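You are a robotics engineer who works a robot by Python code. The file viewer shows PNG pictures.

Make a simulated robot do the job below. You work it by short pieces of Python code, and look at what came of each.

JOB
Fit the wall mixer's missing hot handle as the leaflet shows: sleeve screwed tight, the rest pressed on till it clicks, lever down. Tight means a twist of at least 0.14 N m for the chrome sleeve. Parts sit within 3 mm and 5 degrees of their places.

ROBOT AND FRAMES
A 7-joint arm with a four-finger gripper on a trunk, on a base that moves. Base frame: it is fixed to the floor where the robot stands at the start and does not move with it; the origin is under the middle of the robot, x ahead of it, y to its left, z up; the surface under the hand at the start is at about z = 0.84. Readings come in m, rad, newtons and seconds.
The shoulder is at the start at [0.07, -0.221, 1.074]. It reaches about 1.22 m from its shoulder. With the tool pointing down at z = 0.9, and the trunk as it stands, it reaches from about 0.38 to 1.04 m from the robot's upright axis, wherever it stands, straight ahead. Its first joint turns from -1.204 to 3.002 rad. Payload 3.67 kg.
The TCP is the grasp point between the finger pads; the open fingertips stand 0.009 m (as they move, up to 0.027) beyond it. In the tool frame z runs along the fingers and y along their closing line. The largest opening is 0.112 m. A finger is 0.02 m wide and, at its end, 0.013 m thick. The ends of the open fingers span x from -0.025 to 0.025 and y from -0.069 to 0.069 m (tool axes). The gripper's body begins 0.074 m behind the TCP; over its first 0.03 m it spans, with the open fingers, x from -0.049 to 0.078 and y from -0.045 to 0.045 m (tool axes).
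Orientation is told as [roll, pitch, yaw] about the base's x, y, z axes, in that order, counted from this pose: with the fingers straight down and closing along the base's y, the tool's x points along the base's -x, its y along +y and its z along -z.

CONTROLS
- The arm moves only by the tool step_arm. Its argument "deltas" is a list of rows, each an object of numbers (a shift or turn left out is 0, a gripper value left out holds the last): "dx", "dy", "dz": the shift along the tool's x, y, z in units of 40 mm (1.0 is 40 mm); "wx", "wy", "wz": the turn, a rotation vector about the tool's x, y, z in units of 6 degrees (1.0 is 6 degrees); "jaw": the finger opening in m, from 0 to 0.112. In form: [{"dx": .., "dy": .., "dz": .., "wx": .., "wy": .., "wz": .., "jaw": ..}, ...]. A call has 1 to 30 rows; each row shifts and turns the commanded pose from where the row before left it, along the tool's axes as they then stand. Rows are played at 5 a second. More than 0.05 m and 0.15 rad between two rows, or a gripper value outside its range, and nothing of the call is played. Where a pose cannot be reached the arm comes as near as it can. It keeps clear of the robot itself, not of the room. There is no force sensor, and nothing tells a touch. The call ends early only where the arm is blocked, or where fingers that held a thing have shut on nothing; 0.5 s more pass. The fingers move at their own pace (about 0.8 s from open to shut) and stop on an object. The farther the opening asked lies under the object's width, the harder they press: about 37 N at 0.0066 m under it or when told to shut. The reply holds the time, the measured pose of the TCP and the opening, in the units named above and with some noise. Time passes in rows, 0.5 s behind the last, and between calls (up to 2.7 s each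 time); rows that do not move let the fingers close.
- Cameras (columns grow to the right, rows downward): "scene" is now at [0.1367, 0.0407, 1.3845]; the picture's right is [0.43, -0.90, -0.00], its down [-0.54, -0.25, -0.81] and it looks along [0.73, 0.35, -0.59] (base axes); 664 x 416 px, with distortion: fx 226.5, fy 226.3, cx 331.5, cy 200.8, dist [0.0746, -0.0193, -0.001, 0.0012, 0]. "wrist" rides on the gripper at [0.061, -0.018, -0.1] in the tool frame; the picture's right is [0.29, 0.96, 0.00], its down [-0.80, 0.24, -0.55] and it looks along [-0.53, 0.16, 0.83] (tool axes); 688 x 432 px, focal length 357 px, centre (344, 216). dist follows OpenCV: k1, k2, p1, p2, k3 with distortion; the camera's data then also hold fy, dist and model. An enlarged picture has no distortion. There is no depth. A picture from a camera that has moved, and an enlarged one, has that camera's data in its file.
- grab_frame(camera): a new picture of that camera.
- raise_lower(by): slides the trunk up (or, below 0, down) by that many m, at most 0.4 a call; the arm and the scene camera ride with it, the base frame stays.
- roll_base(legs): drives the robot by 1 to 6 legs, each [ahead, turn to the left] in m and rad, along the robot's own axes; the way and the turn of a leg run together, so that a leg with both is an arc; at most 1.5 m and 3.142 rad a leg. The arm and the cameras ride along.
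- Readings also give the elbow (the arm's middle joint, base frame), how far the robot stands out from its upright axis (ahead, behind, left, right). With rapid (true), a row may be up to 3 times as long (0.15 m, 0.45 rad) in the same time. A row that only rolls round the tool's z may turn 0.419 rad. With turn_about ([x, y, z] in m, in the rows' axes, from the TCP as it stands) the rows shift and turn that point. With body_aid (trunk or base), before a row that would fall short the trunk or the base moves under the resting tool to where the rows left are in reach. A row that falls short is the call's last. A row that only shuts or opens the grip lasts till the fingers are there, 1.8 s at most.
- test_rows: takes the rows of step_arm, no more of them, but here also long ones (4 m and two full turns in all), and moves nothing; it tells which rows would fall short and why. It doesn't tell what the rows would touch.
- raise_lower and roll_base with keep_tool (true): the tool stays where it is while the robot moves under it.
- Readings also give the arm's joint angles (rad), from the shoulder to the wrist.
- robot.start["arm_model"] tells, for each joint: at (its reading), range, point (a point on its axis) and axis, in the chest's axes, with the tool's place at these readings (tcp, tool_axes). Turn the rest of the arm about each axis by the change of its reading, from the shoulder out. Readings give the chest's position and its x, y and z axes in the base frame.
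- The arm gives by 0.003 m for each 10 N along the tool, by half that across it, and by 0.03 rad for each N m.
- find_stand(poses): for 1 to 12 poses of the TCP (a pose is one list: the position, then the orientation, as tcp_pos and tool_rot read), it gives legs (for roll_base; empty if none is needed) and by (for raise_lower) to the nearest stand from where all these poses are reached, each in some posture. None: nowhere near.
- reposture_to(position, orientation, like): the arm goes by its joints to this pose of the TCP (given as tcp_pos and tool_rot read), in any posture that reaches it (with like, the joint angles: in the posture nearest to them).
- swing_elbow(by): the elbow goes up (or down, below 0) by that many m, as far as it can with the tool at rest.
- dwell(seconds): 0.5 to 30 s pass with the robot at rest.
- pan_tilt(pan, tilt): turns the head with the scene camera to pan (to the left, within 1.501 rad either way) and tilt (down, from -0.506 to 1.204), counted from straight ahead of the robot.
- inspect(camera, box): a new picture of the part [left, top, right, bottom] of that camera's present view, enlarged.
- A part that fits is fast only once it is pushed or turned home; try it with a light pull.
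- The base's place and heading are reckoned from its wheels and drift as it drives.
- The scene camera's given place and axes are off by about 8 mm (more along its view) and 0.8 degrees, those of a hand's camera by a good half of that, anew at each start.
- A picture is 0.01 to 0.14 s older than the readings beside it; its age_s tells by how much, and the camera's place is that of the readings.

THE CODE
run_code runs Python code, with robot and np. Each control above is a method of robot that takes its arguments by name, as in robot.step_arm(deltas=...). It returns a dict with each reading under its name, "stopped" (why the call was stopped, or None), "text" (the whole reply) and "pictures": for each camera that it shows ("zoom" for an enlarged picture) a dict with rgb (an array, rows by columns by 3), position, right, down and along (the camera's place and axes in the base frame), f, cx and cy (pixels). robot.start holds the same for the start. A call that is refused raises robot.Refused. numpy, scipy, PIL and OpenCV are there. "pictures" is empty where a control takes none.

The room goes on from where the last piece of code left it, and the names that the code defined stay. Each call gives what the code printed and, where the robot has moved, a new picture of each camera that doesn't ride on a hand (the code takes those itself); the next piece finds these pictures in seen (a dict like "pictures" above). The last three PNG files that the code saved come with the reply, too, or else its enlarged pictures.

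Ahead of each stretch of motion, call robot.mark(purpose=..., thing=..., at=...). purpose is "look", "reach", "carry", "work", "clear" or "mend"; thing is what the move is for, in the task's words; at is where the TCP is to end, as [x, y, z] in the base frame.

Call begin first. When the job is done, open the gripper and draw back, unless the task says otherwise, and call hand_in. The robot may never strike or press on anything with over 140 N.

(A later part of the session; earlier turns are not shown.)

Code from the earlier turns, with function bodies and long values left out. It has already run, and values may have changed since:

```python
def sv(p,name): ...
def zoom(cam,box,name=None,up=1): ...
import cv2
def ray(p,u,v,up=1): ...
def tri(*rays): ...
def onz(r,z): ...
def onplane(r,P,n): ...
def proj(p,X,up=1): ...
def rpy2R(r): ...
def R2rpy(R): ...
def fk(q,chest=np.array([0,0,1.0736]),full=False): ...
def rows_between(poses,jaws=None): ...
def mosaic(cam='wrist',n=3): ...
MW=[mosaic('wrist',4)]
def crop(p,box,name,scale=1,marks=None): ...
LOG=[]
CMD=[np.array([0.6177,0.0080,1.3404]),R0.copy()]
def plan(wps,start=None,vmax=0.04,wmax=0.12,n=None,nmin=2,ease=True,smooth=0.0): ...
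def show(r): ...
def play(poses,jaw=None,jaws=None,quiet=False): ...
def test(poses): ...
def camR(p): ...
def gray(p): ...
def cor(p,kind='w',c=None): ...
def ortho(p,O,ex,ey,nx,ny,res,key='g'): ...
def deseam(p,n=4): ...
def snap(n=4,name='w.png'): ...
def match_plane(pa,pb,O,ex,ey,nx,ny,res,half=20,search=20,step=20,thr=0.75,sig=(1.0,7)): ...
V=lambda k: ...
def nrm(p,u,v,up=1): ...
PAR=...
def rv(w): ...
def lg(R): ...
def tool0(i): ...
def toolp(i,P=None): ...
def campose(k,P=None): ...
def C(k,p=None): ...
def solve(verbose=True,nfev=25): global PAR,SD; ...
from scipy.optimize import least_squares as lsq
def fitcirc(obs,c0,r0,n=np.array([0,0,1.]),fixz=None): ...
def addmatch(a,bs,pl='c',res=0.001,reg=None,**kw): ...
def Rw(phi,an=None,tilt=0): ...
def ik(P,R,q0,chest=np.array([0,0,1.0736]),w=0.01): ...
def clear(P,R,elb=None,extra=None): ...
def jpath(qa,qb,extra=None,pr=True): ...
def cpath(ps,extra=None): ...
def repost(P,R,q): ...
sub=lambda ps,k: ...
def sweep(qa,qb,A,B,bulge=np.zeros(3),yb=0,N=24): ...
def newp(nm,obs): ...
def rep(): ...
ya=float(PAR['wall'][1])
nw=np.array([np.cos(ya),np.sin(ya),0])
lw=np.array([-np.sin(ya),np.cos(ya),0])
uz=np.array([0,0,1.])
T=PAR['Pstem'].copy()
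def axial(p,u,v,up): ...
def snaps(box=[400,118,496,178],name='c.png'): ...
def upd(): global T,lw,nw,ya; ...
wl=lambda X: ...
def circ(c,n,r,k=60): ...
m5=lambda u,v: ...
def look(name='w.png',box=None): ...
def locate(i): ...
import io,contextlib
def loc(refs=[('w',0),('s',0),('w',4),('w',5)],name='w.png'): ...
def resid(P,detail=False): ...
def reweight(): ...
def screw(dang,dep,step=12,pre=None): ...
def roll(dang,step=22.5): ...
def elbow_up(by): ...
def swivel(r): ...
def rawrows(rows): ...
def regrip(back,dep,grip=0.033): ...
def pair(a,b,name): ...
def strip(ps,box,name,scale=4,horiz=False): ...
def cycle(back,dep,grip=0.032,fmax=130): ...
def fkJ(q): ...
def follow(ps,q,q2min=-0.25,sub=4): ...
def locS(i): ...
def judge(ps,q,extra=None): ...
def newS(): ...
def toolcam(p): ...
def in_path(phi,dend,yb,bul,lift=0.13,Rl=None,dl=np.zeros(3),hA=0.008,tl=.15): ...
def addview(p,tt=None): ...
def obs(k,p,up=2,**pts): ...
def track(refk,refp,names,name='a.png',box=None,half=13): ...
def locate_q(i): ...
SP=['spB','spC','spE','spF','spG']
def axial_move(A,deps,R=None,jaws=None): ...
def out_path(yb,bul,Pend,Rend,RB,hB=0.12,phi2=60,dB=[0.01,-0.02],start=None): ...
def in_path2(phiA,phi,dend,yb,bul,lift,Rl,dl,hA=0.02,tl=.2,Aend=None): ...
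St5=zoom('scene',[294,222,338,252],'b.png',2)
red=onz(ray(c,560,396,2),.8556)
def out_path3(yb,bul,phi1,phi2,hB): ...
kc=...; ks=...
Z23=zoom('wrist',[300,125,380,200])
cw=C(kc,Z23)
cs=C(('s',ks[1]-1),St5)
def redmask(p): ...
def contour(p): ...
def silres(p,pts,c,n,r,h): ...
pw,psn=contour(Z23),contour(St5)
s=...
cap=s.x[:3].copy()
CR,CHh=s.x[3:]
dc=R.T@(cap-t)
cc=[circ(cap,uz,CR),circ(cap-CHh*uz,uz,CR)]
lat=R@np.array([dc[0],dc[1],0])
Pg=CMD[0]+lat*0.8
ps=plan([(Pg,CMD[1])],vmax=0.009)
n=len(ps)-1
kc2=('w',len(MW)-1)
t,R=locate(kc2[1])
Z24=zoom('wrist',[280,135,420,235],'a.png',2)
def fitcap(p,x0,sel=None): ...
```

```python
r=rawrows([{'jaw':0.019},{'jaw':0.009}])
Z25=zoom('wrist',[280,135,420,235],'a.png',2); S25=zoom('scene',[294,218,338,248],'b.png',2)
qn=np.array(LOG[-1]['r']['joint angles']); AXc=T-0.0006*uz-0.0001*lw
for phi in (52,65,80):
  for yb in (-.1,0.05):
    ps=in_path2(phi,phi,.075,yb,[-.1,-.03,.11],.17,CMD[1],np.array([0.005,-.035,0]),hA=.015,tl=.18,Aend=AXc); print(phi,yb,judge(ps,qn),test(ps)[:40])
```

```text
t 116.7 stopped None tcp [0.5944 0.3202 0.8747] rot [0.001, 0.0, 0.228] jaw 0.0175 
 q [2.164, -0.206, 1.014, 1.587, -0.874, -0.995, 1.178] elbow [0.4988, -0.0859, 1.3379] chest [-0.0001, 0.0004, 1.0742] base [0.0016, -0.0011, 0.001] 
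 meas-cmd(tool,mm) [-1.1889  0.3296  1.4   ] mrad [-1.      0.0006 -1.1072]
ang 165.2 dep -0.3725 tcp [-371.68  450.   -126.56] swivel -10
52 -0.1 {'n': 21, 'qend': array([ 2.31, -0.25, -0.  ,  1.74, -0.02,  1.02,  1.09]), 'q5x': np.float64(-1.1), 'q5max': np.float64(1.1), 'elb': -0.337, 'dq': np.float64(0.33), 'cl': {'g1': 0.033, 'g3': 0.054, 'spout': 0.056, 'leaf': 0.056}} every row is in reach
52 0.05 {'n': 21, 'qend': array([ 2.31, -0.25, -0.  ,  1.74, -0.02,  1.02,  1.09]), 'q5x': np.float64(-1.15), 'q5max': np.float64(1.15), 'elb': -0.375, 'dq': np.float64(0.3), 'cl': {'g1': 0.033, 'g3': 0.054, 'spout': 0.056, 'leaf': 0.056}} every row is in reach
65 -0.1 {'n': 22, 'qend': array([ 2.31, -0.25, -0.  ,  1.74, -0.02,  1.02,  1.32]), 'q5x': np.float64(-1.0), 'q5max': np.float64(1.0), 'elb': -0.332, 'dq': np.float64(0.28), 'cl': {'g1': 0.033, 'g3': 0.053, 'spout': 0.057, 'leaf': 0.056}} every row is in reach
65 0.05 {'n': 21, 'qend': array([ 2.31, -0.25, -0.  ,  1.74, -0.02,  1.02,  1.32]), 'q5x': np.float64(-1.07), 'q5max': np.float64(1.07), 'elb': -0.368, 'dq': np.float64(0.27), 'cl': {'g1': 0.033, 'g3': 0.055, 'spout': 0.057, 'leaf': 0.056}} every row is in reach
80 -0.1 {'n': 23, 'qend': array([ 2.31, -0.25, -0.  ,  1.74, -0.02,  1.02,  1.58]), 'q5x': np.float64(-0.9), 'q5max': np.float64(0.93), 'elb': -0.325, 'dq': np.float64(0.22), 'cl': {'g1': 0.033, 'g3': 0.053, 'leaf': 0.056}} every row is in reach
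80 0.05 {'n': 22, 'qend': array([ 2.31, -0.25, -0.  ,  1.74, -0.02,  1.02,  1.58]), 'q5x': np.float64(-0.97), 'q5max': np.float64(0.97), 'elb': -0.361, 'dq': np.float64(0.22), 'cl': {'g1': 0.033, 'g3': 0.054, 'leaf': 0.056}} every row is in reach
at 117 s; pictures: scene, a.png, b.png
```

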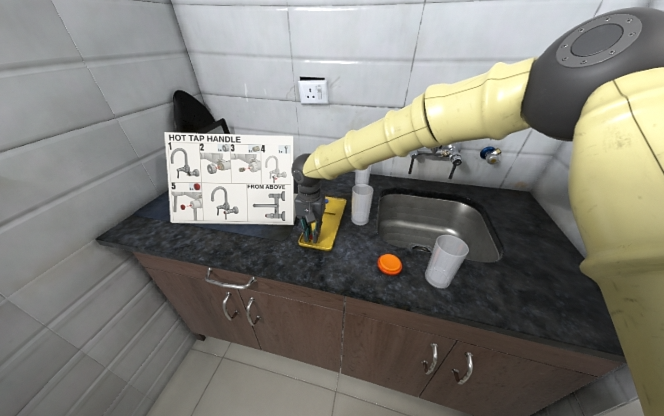

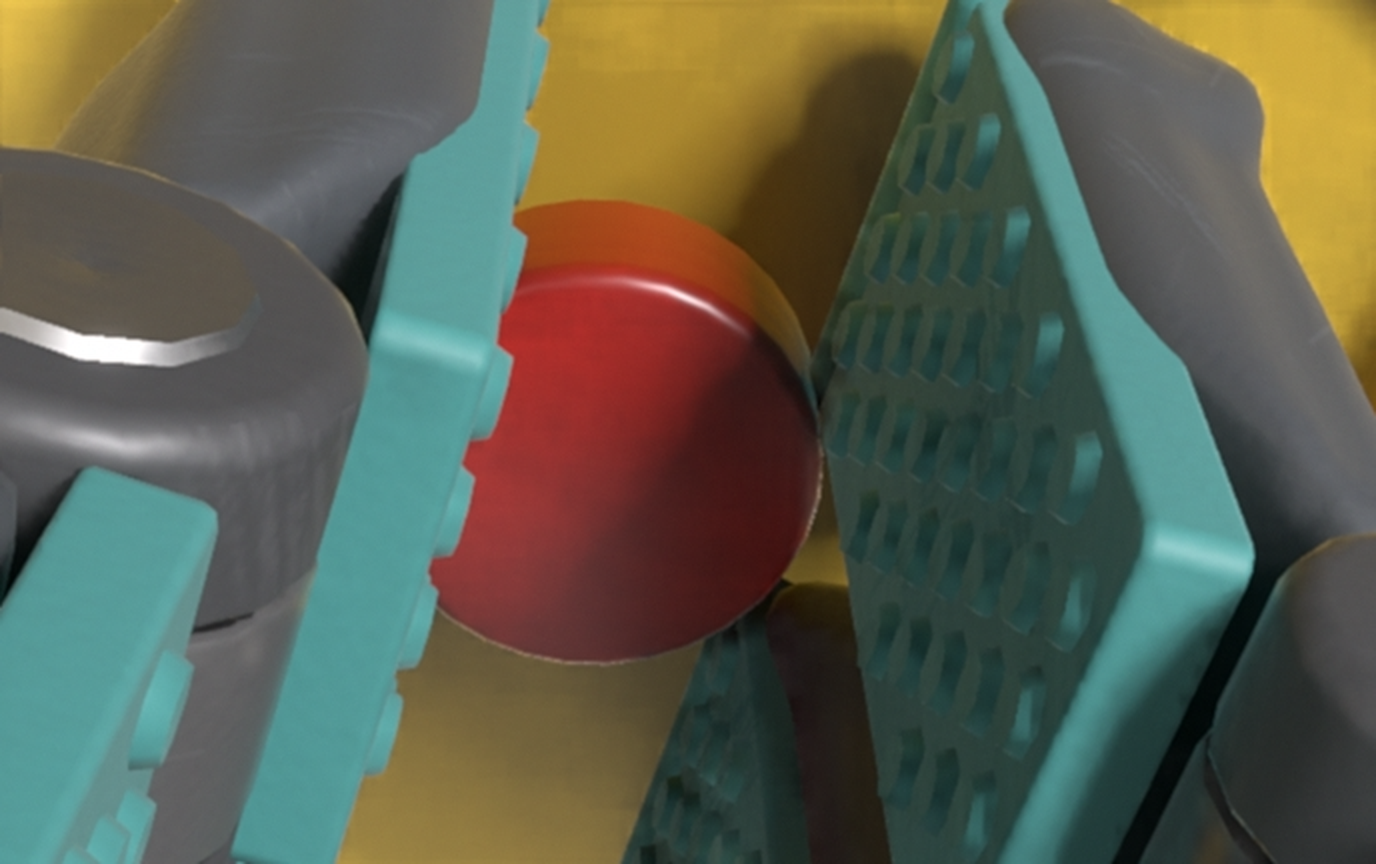

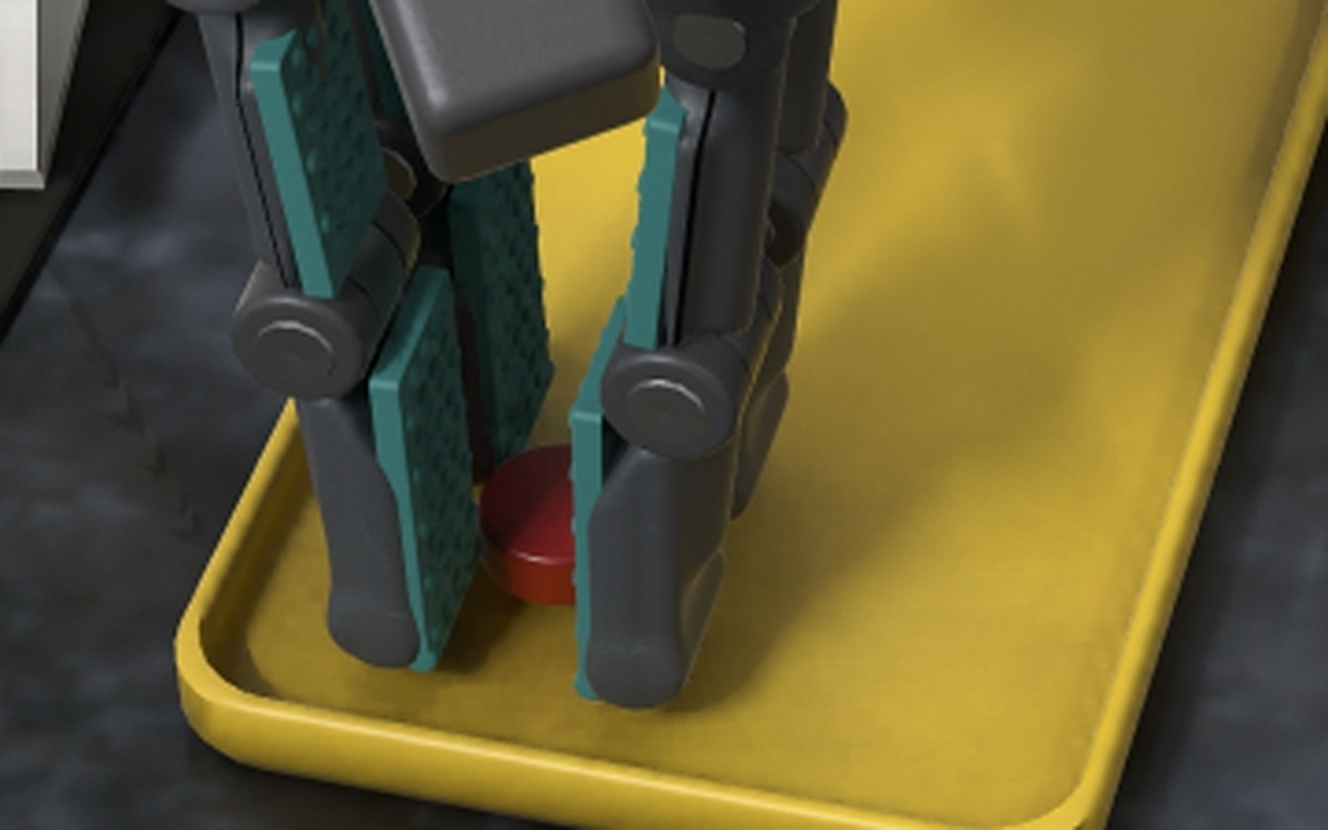

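```python
ps=in_path2(72,72,.075,0,[-.1,-.03,.125],.18,CMD[1],np.array([0.005,-.035,0]),hA=.015,tl=.18,Aend=AXc); j=judge(ps,qn)
t1=test(sub(ps,29)+[(ps[-1][0],Rw(1.2,an=ya+.5)),(ps[-1][0],Rw(1.2,an=ya-.5))]); print(j,t1)
if t1.startswith('every') and min(j['cl'].values())>0.038 and j['qend'][5]>0:
    robot.mark(purpose='carry',thing='red cap',at=(T-0.05*nw).tolist())
    r=play(ps); m=snap(); kr=('w',len(MW)-1); PAR['T%d'%kr[1]]=np.zeros(6); ks=newS(); S26=zoom('scene',[425,140,495,190],'b.png',2)
    with contextlib.redirect_stdout(io.StringIO()): addmatch(kr,[('w',0),('s',0),('w',4),('w',9)],pl='w',search=6,step=10,half=16,thr=.75,reg=(-0.6,0.84,0.1,1.3))
    reweight(); t,R=locate(kr[1]); Z26=zoom('wrist',[240,40,460,220],'a.png',2); Z26b=zoom('wrist',[280,135,420,235])
    print({nm:proj(C(kr,Z26),PAR['P'+nm],2).round() for nm in ['spA','spB','spC','spE','spF','spG','spH']},proj(C(kr),PAR['Pvalve'],.5))
```

```text
{'n': 22, 'qend': array([ 2.31, -0.25, -0.  ,  1.74, -0.02,  1.02,  1.44]), 'q5x': np.float64(-1.01), 'q5max': np.float64(1.01), 'elb': -0.359, 'dq': np.float64(0.24), 'cl': {'g1': 0.048, 'g3': 0.055, 'spout': 0.054, 'leaf': 0.056}} every row is in reach
t 121.7 stopped None tcp [ 0.9758 -0.0601  1.0029] rot [1.569, -0.312, -1.365] jaw 0.017 
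 q [2.309, -0.185, 0.058, 1.738, -0.035, 1.016, 1.36] elbow [0.4732, -0.1245, 1.3918] chest [0.001, -0.001, 1.073] base [0.0016, -0.0011, 0.001] 
 meas-cmd(tool,mm) [-0.0431  2.3381  0.1646] mrad [0.9732 2.5445 2.157 ]
view 24 [ 0.8682 -0.0298  0.9673]
view 24 tcp [-75.45   0.9    2.13] cmd [-75.   -0.1  -0.6] axis mrad (l,z) 3.0 -2.2
{'spA': array([803., 254.]), 'spB': array([763., 166.]), 'spC': array([729., 123.]), 'spE': array([856.,  45.]), 'spF': array([887.,  23.]), 'spG': array([697.,  78.]), 'spH': array([792.,  34.])} [449.2893 496.2587]
at 122 s; pictures: scene, w.png, b.png, a.png
```

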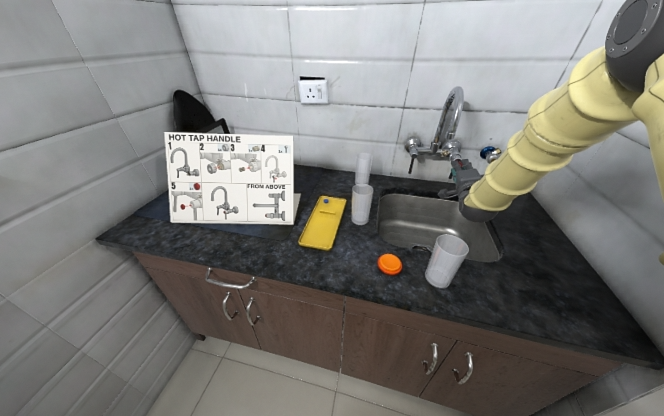

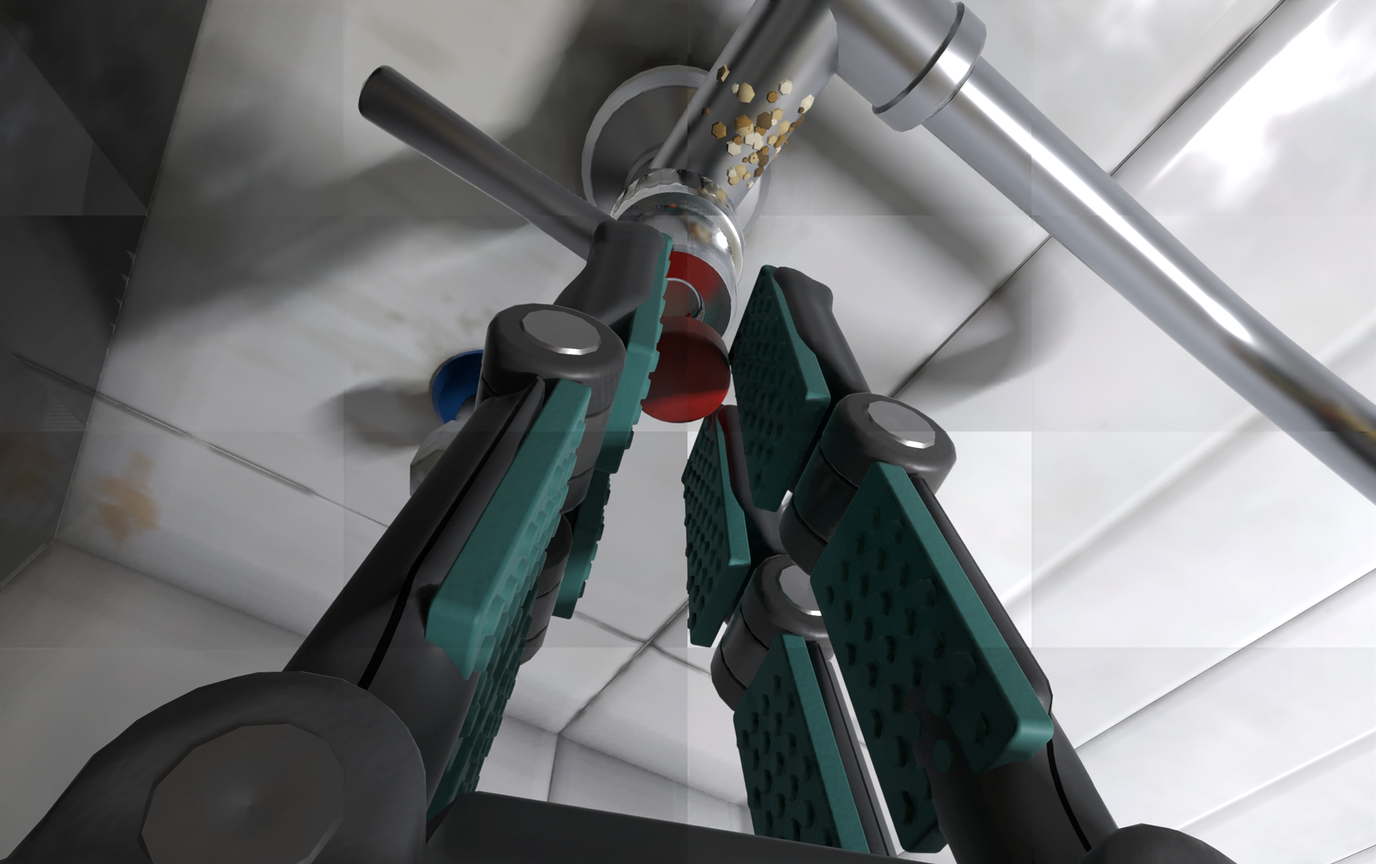

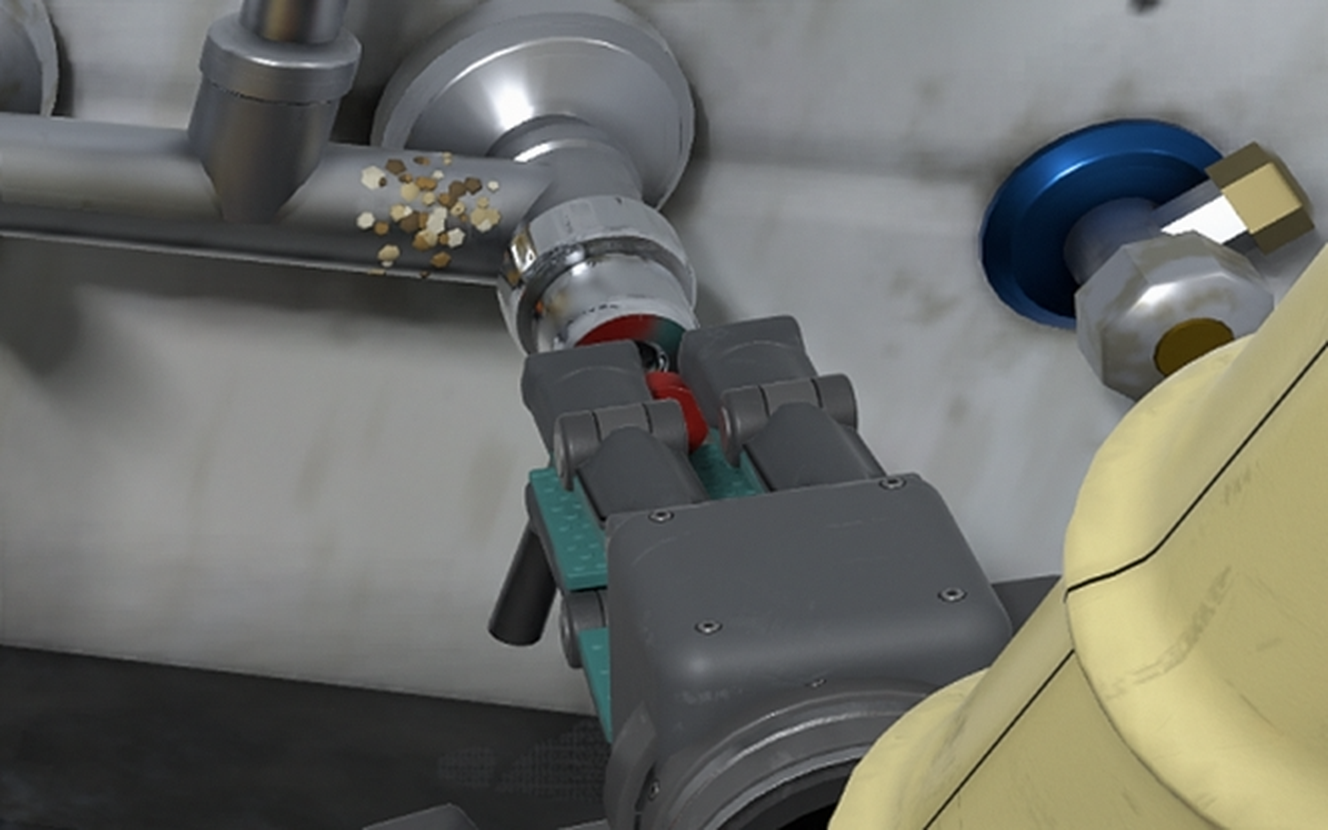

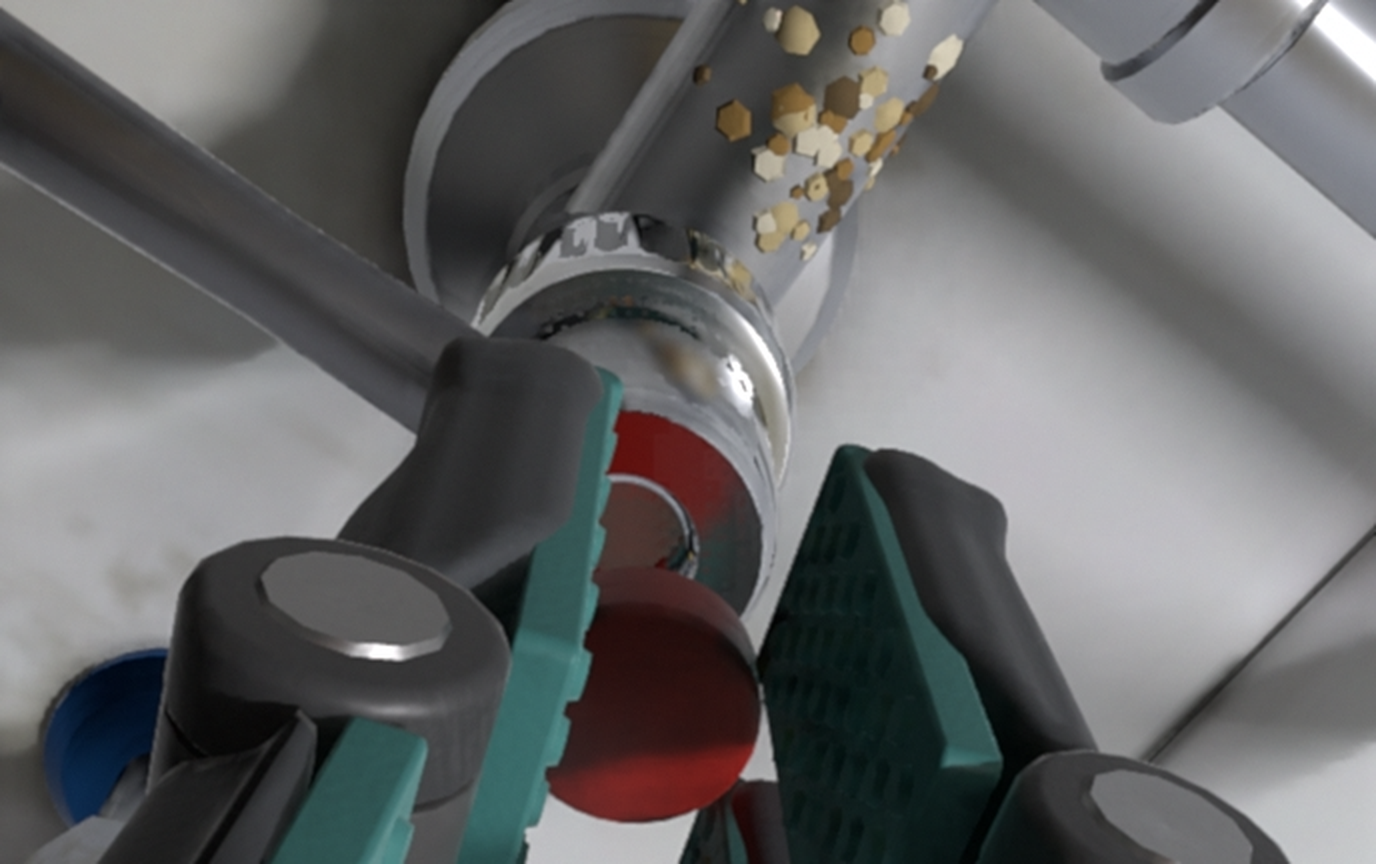

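```python
obs(kr,Z26,spA=(808,251),spB=(768,163),spC=(734,120),spE=(862,40),spF=(894,18),spG=(702,74),spH=(798,30)); t,R=locate(kr[1])
tc=toolcam(Z25); 
for z in (.0205,.0212,.022): print(fitcirc([ray(tc,*q,2) for q in [(440,610),(520,652),(595,664),(690,645),(770,592),(815,515),(824,465)]],[0,0,z],.0098,fixz=z))
print(np.abs(Z25['rgb'].astype(int)[:,:,0]*0).sum(), contour(Z25)[:,1].max(), contour(Z26b)[:,1].max())
HC=np.array([0.0001,0,0.0215]); BC=[240,40,460,220]
AXc=T-0.0012*uz-0.0002*lw
ps=plan([(AXc-0.060*nw,CMD[1])],vmax=.008)
r=play(ps); kk,Z27,t,R=track(kr,Z26,SP+['spH'],box=BC,half=9); print('peg end',wl(t+R@(HC+[0,0,.012])))
```

```text
view 24 tcp [-74.96   0.14   1.92] cmd [-75.   -0.1  -0.6] axis mrad (l,z) 3.0 -2.1
(array([ 0.0009, -0.0001,  0.0205,  0.0099]), np.float64(2.0954360663070518e-05))
(array([ 0.0006, -0.    ,  0.0212,  0.01  ]), np.float64(2.1079494104399586e-05))
(array([0.0001, 0.0001, 0.022 , 0.0101]), np.float64(2.1222503754643415e-05))
0 330.125 329.375
t 122.8 stopped None tcp [ 0.9917 -0.0561  1.0003] rot [1.569, -0.312, -1.365] jaw 0.017 
 q [2.286, -0.183, 0.058, 1.693, -0.035, 0.99, 1.354] elbow [0.4792, -0.1255, 1.3825] chest [0.001, -0.0011, 1.073] base [0.0016, -0.0011, 0.001] 
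 meas-cmd(tool,mm) [1.3455 0.6864 1.5447] mrad [0.9732 2.5445 2.157 ]
tracked ['spB', 'spC', 'spE', 'spF', 'spG', 'spH']
view 25 tcp [-58.27   0.95  -0.71] cmd [-60.   -0.2  -1.2] axis mrad (l,z) 2.5 -2.0
peg end [-24.77   1.13  -0.81]
at 123 s; pictures: scene, a.png
```

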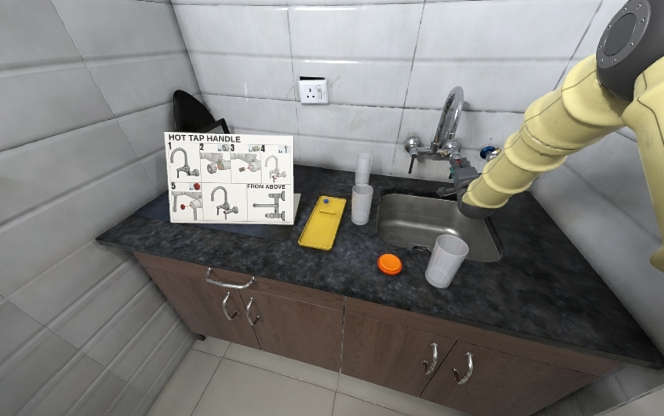

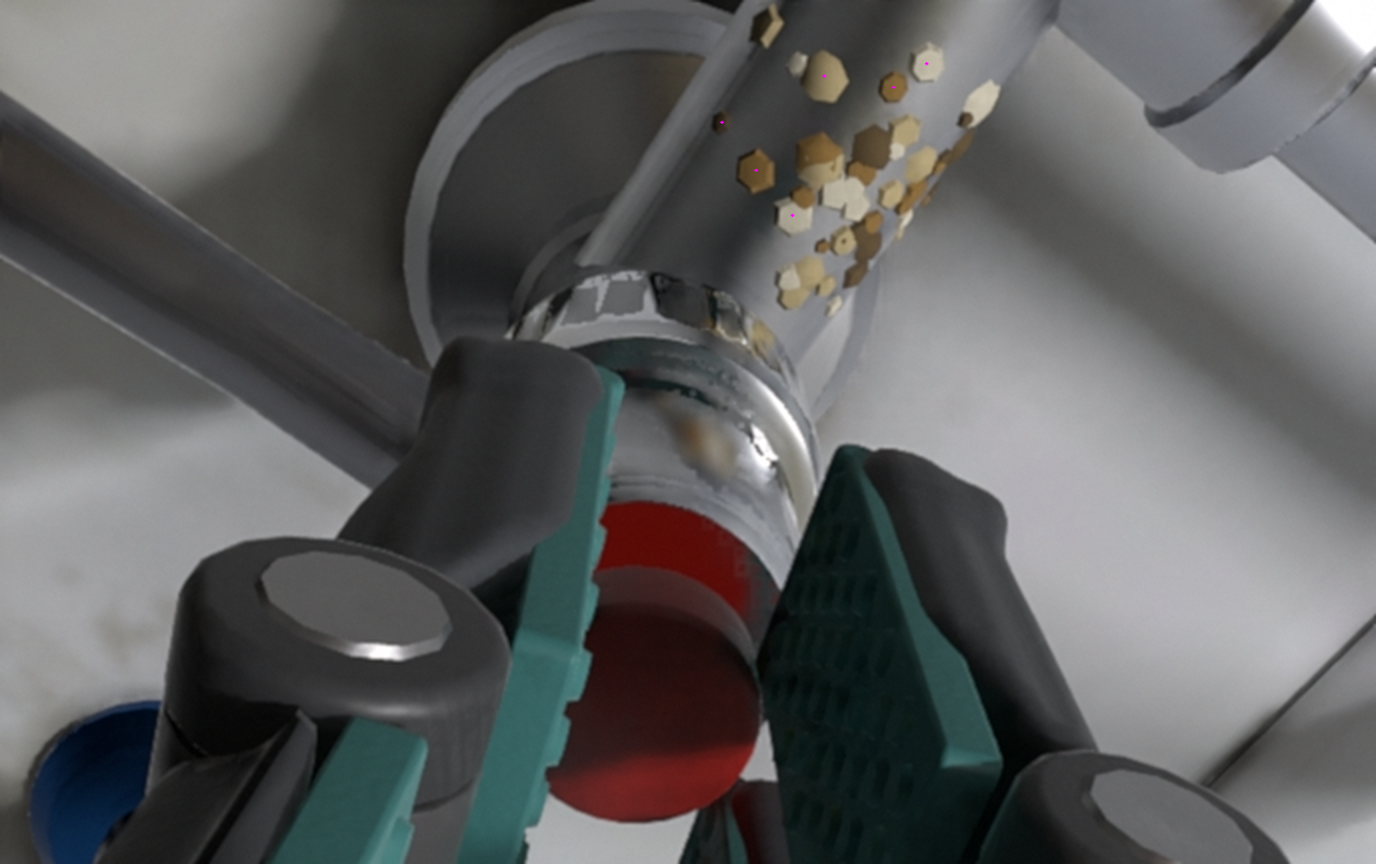

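```python
AXc=AXc-0.0011*lw+0.0008*uz
robot.mark(purpose='work',thing='red cap',at=(T-0.0504*nw).tolist())
r=axial_move(AXc,[-59.5,-58.3,-56.8,-55,-53]); kk,Z28,t,R=track(kr,Z26,SP+['spH'],box=BC,half=9); print('peg end',wl(t+R@(HC+[0,0,.012])),wl(np.array(r['tcp_pos'])))
```

```text
t 124.1 stopped None tcp [ 0.9985 -0.0569  1.    ] rot [1.569, -0.312, -1.365] jaw 0.017 
 q [2.278, -0.18, 0.056, 1.672, -0.038, 0.977, 1.354] elbow [0.4809, -0.1258, 1.3782] chest [0.001, -0.0011, 1.073] base [0.0016, -0.0011, 0.001] 
 meas-cmd(tool,mm) [ 0.6818 -0.6859  1.0435] mrad [0.9732 2.5445 2.157 ]
tracked ['spB', 'spC', 'spE', 'spF', 'spG', 'spH']
view 26 tcp [-51.51  -0.74  -0.29] cmd [-53.   -1.3  -0.4] axis mrad (l,z) 2.3 -1.5
peg end [-18.01  -0.57  -0.37] [-51.96  -0.86  -1.26]
at 124 s; pictures: scene, a.png
```

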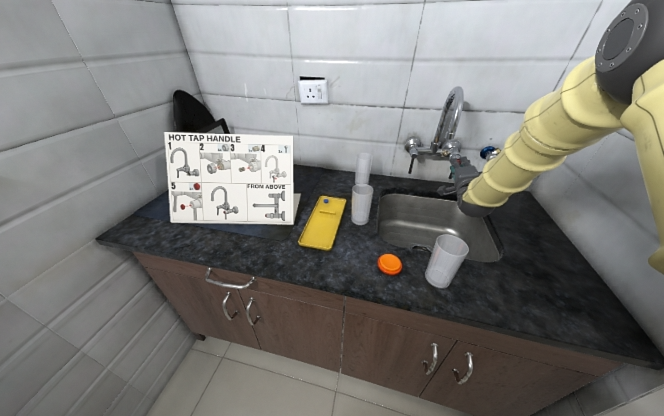

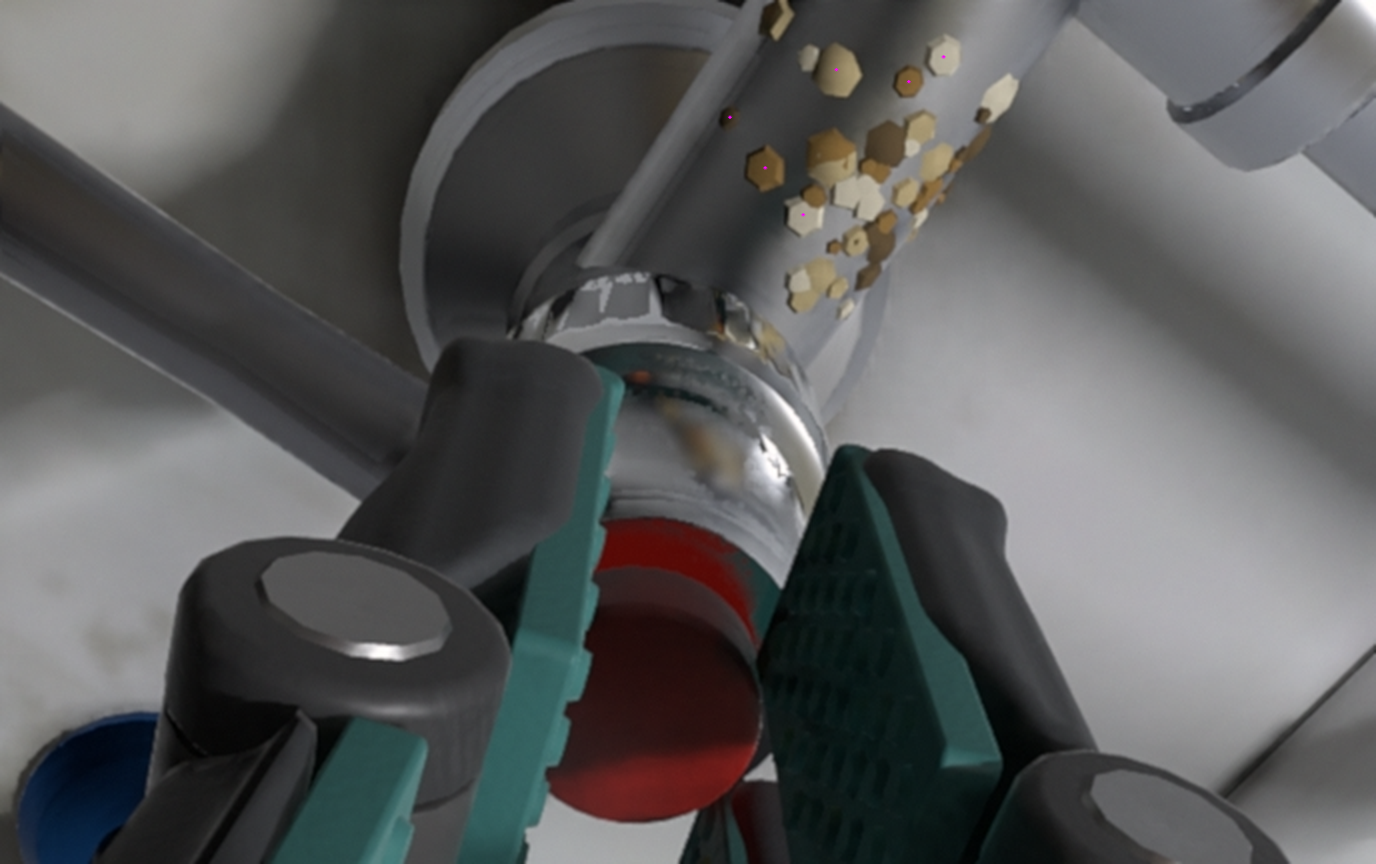

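```python
AXc=AXc+0.0005*lw+0.0003*uz
r=axial_move(AXc,[-51.5,-49.5,-47.5,-45.5]); kk,Z29,t,R=track(kr,Z26,SP+['spH'],box=BC,half=9); print('underside',wl(t+R@(HC+[0,0,.0071])),wl(np.array(r['tcp_pos'])))
strip([Z28,Z29],(260,220,420,425),'b.png',5,True)
```

```text
t 125.1 stopped None tcp [ 1.0002 -0.057   1.0016] rot [1.567, -0.311, -1.366] jaw 0.017 
 q [2.274, -0.18, 0.058, 1.665, -0.037, 0.97, 1.353] elbow [0.4826, -0.1269, 1.3726] chest [-0.0004, -0.0014, 1.0734] base [0.0015, -0.0011, 0.001] 
 meas-cmd(tool,mm) [-0.6148  0.2598 -4.8117] mrad [3.282  1.5975 3.1562]
tracked ['spB', 'spC', 'spE', 'spF', 'spG', 'spH']
view 27 tcp [-49.9   -0.42   0.34] cmd [-45.5  -0.8  -0.1] axis mrad (l,z) 1.7 -3.0
underside [-21.3   -0.28   0.23] [-50.31  -1.3    0.34]
at 125 s; pictures: scene, a.png, b.png
```

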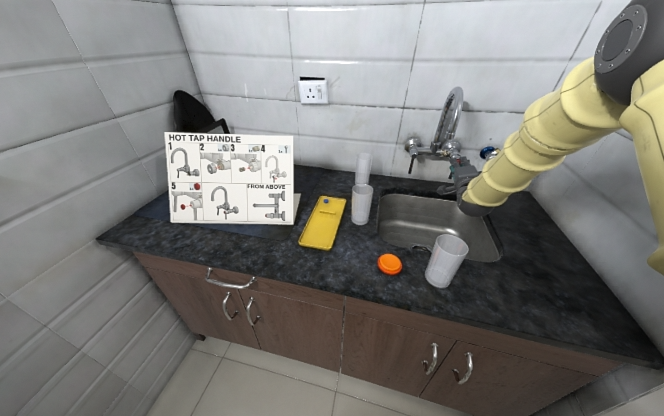

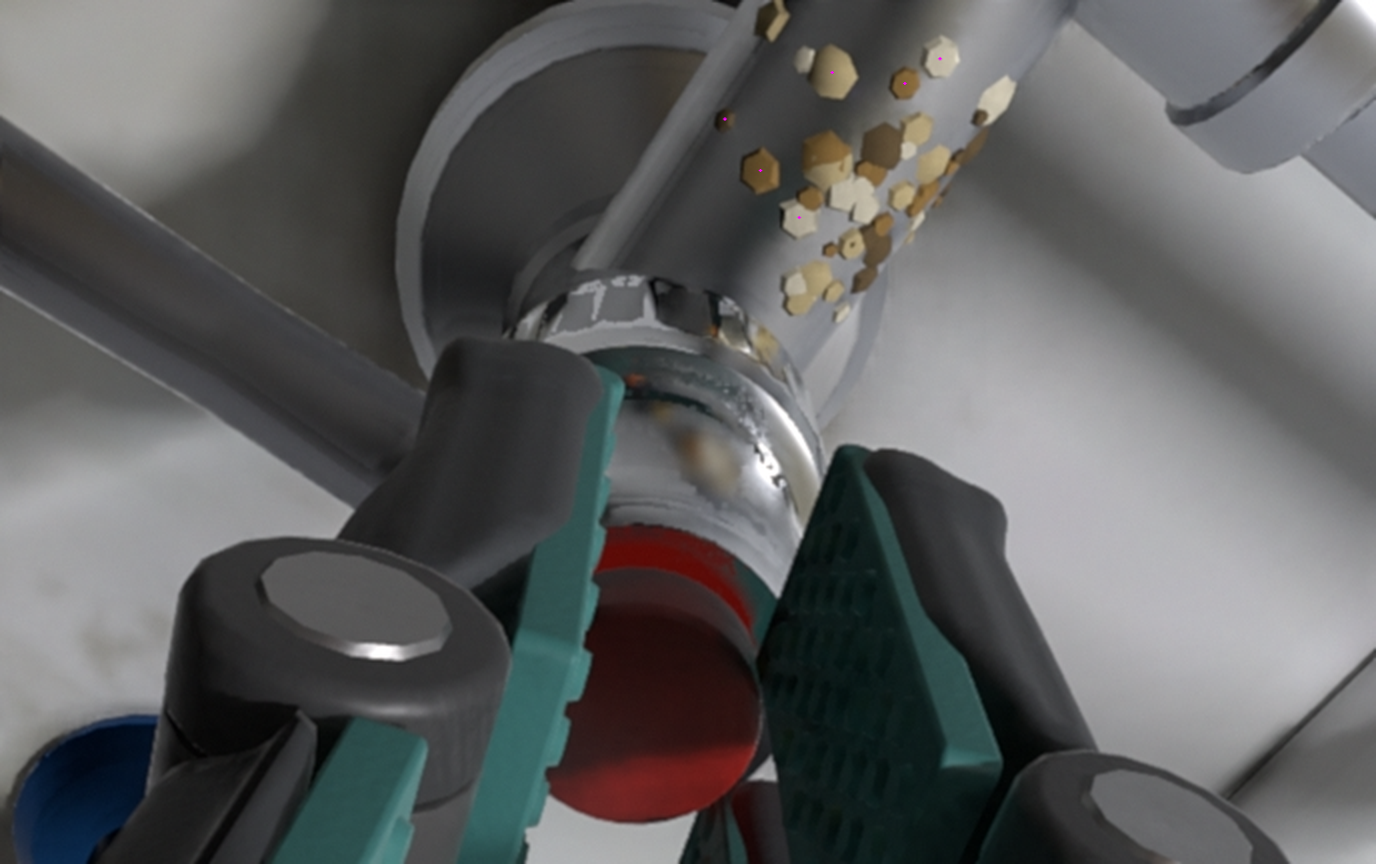

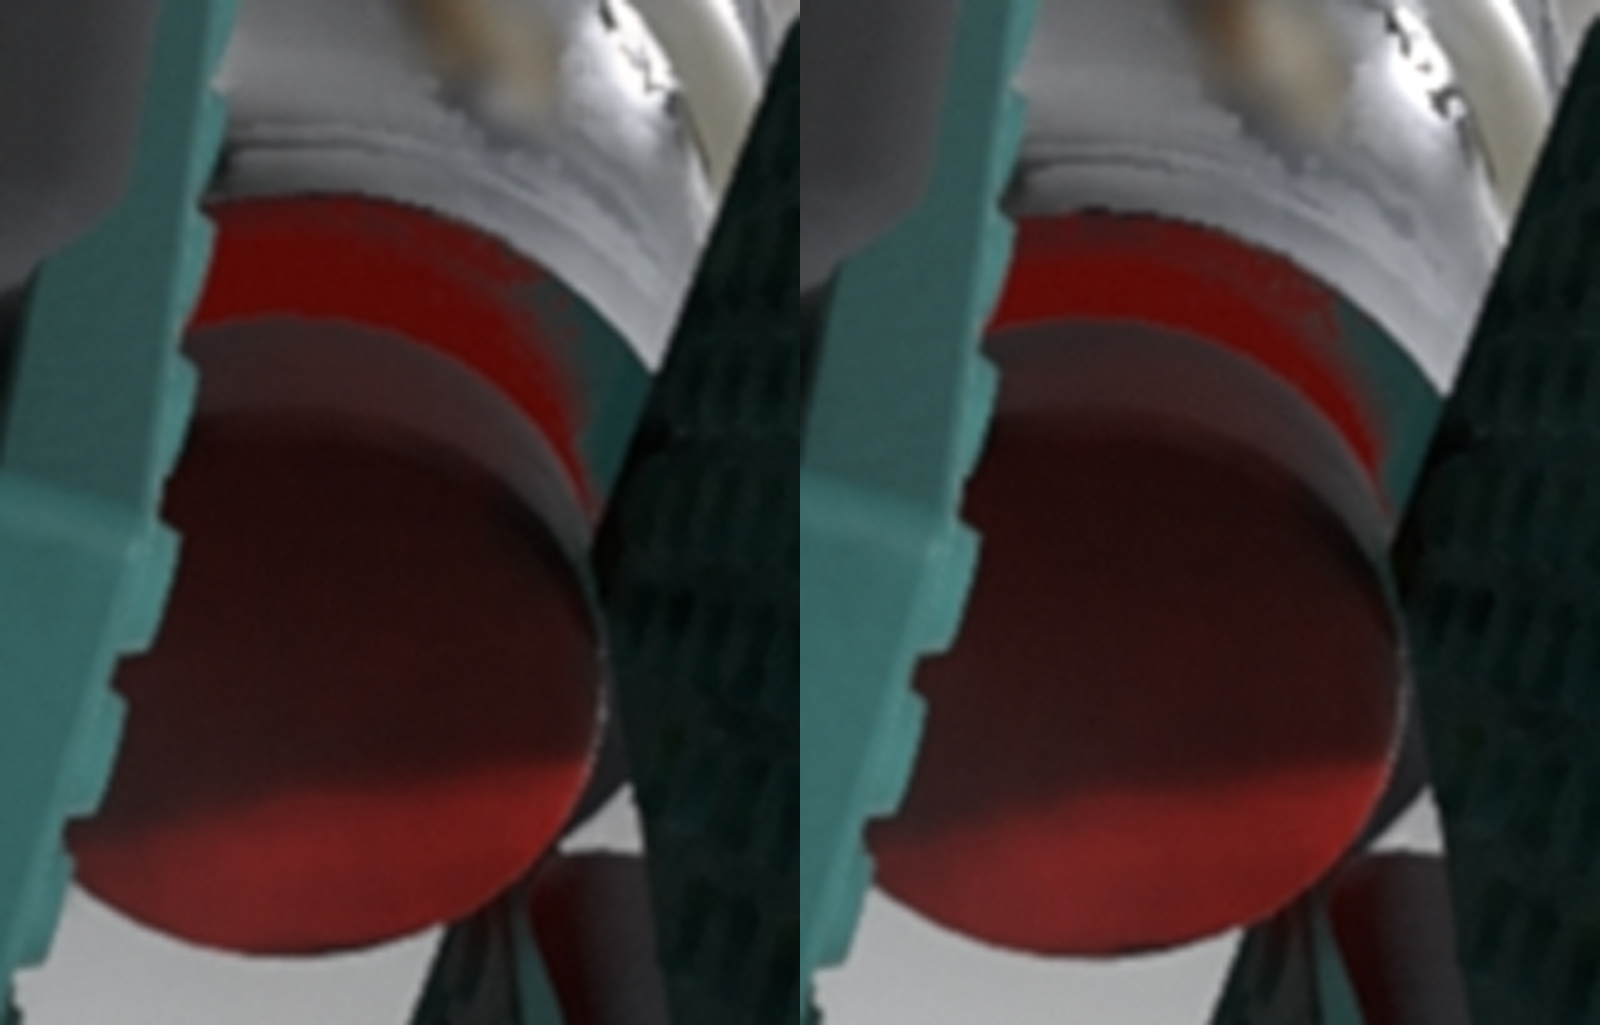

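```python
r=axial_move(AXc,[-50,-53]); kk,Z30,t,R=track(kr,Z26,SP+['spH'],box=BC,half=9); print('underside',wl(t+R@(HC+[0,0,.0071])),wl(np.array(r['tcp_pos'])))
strip([Z29,Z30],(260,220,420,425),'b.png',5,True)
```

```text
t 125.7 stopped None tcp [ 1.0001 -0.0568  1.0014] rot [1.57, -0.312, -1.366] jaw 0.017 
 q [2.278, -0.18, 0.059, 1.669, -0.035, 0.976, 1.349] elbow [0.4826, -0.126, 1.3768] chest [0.0003, 0.0, 1.0738] base [0.0017, -0.0011, 0.001] 
 meas-cmd(tool,mm) [-0.3475  0.1363  2.6307] mrad [0.2812 1.5921 2.1586]
tracked ['spB', 'spC', 'spE', 'spF', 'spG', 'spH']
view 28 tcp [-49.87  -0.24   0.12] cmd [-53.   -0.8  -0.1] axis mrad (l,z) 1.4 -1.0
underside [-21.27  -0.11   0.06] [-50.37  -1.09   0.14]
at 126 s; pictures: scene, a.png, b.png
```

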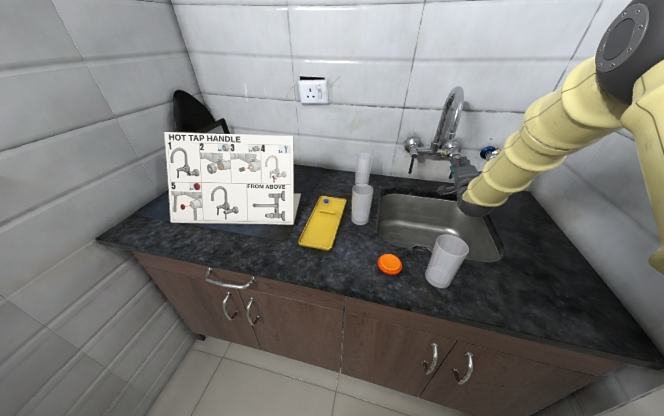

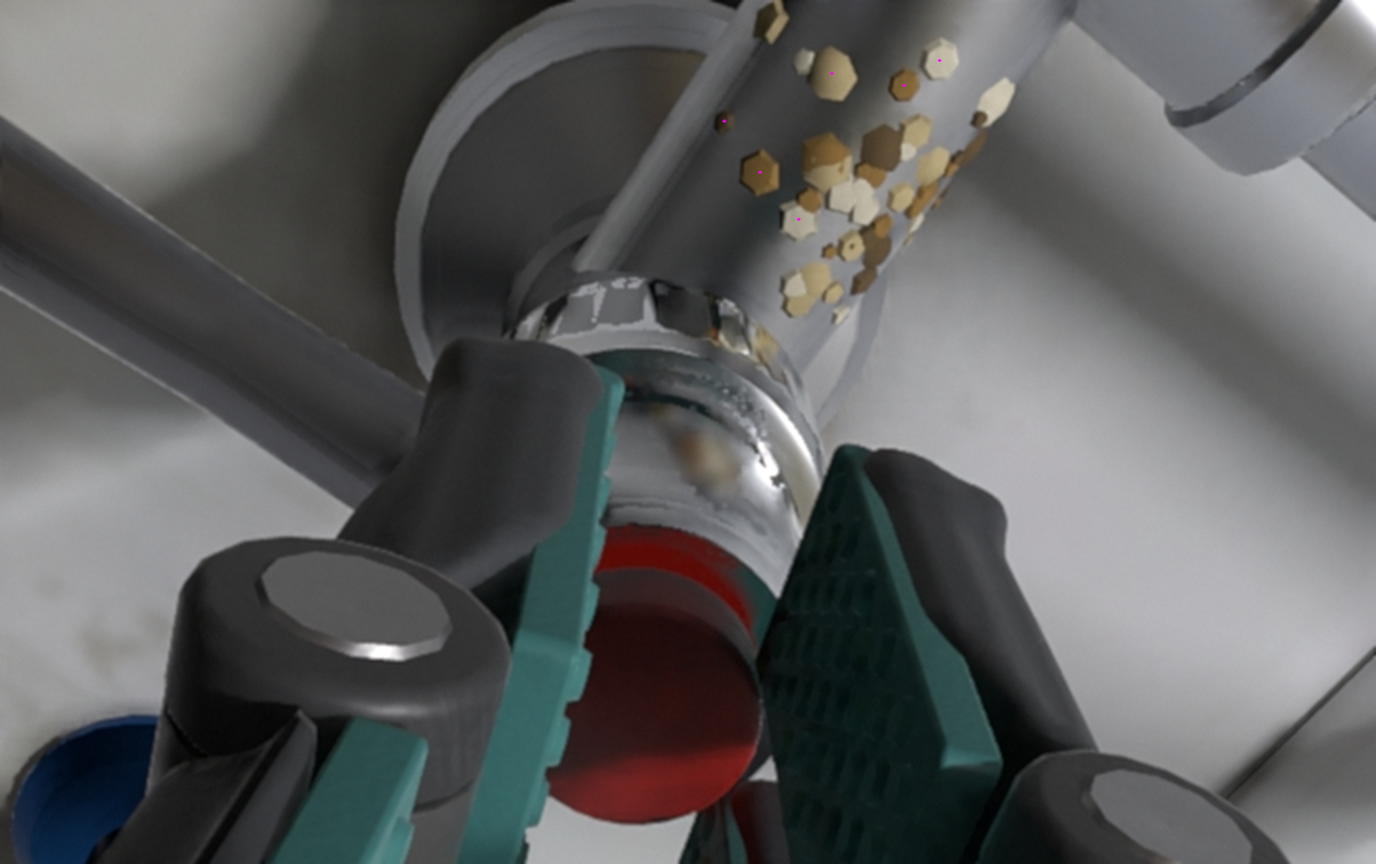

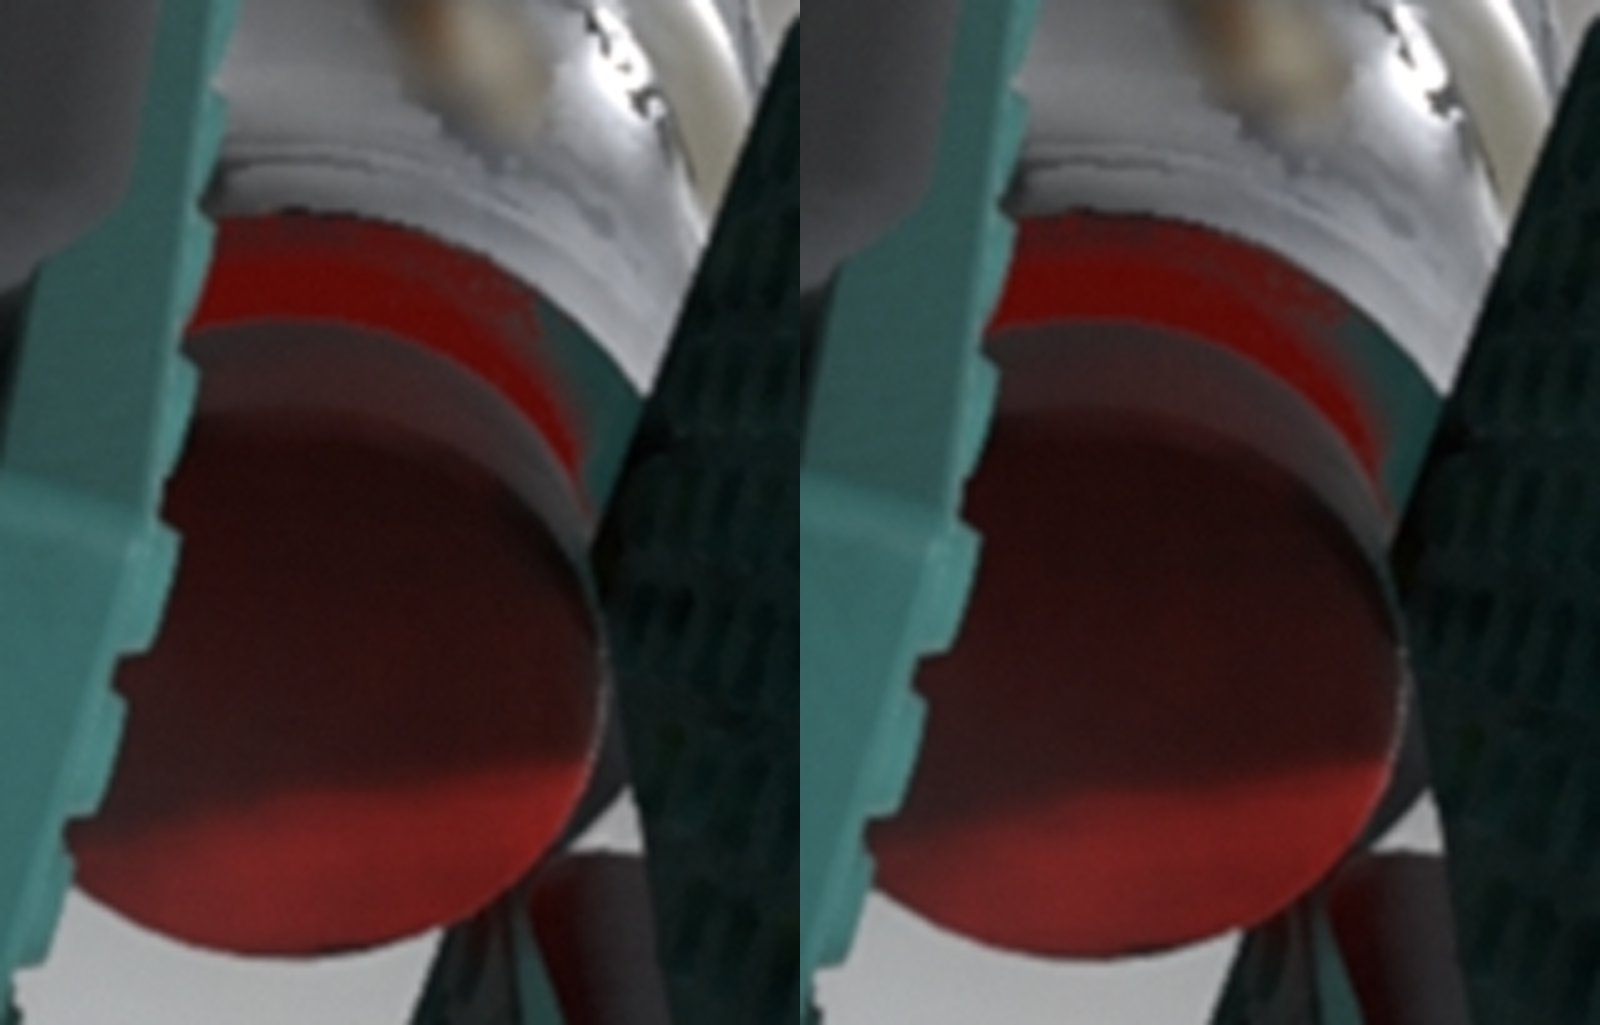

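```python
qn=np.array(LOG[-1]['r']['joint angles']); st=(AXc-0.0512*nw,CMD[1].copy())
Pe=T-0.21*nw+0.05*uz-0.015*lw
ps=plan([(AXc-0.10*nw,CMD[1]),(Pe,Rw(np.radians(72),tilt=.28))],start=st,vmax=.035,wmax=.1,smooth=.8); j=judge(ps,qn); t1=test(ps); print(j,t1)
if t1.startswith('every') and min(j['cl'].values(),default=1)>0.035:
    robot.mark(purpose='clear',thing='red cap',at=Pe.tolist())
    r=axial_move(AXc,[-51.2,-51.2],jaws=[None,0.032])
    if r['grip_width']>0.028:
        r=play(ps,jaw=0.06)
        m=snap(); ke=('w',len(MW)-1); PAR['T%d'%ke[1]]=np.zeros(6); ks=newS(); SE=zoom('scene',[395,120,505,190],'b.png',2); ZE=zoom('wrist',[230,20,430,150],'a.png',2)
```

```text
{'n': 8, 'qend': array([ 2.62, -0.12,  0.08,  2.07, -0.13,  0.76,  1.39]), 'q5x': np.float64(-0.13), 'q5max': np.float64(0.13), 'elb': -0.226, 'dq': np.float64(0.08), 'cl': {'g3': 0.047}} every row is in reach
t 126.6 stopped None tcp [ 1.0004 -0.057   1.0014] rot [1.57, -0.312, -1.366] jaw 0.0319 
 q [2.276, -0.18, 0.059, 1.667, -0.035, 0.974, 1.349] elbow [0.4826, -0.126, 1.3768] chest [-0.0, 0.0, 1.0738] base [0.0016, -0.0011, 0.001] 
 meas-cmd(tool,mm) [-0.5914  0.0571  1.0842] mrad [0.2812 1.5921 2.1586]
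t 129.4 stopped None tcp [ 0.8468 -0.1022  1.0535] rot [1.281, -0.297, -1.279] jaw 0.0599 
 q [2.623, -0.126, 0.077, 2.066, -0.136, 0.754, 1.405] elbow [0.3567, -0.1509, 1.5053] chest [-0.0001, 0.0, 1.0741] base [0.0016, -0.0011, 0.001] 
 meas-cmd(tool,mm) [-0.3399  2.2442 -0.307 ] mrad [-3.5577  0.497   4.5816]
view 29 [ 0.7352 -0.0714  1.0456]
at 129 s; pictures: scene, w.png, b.png, a.png
```

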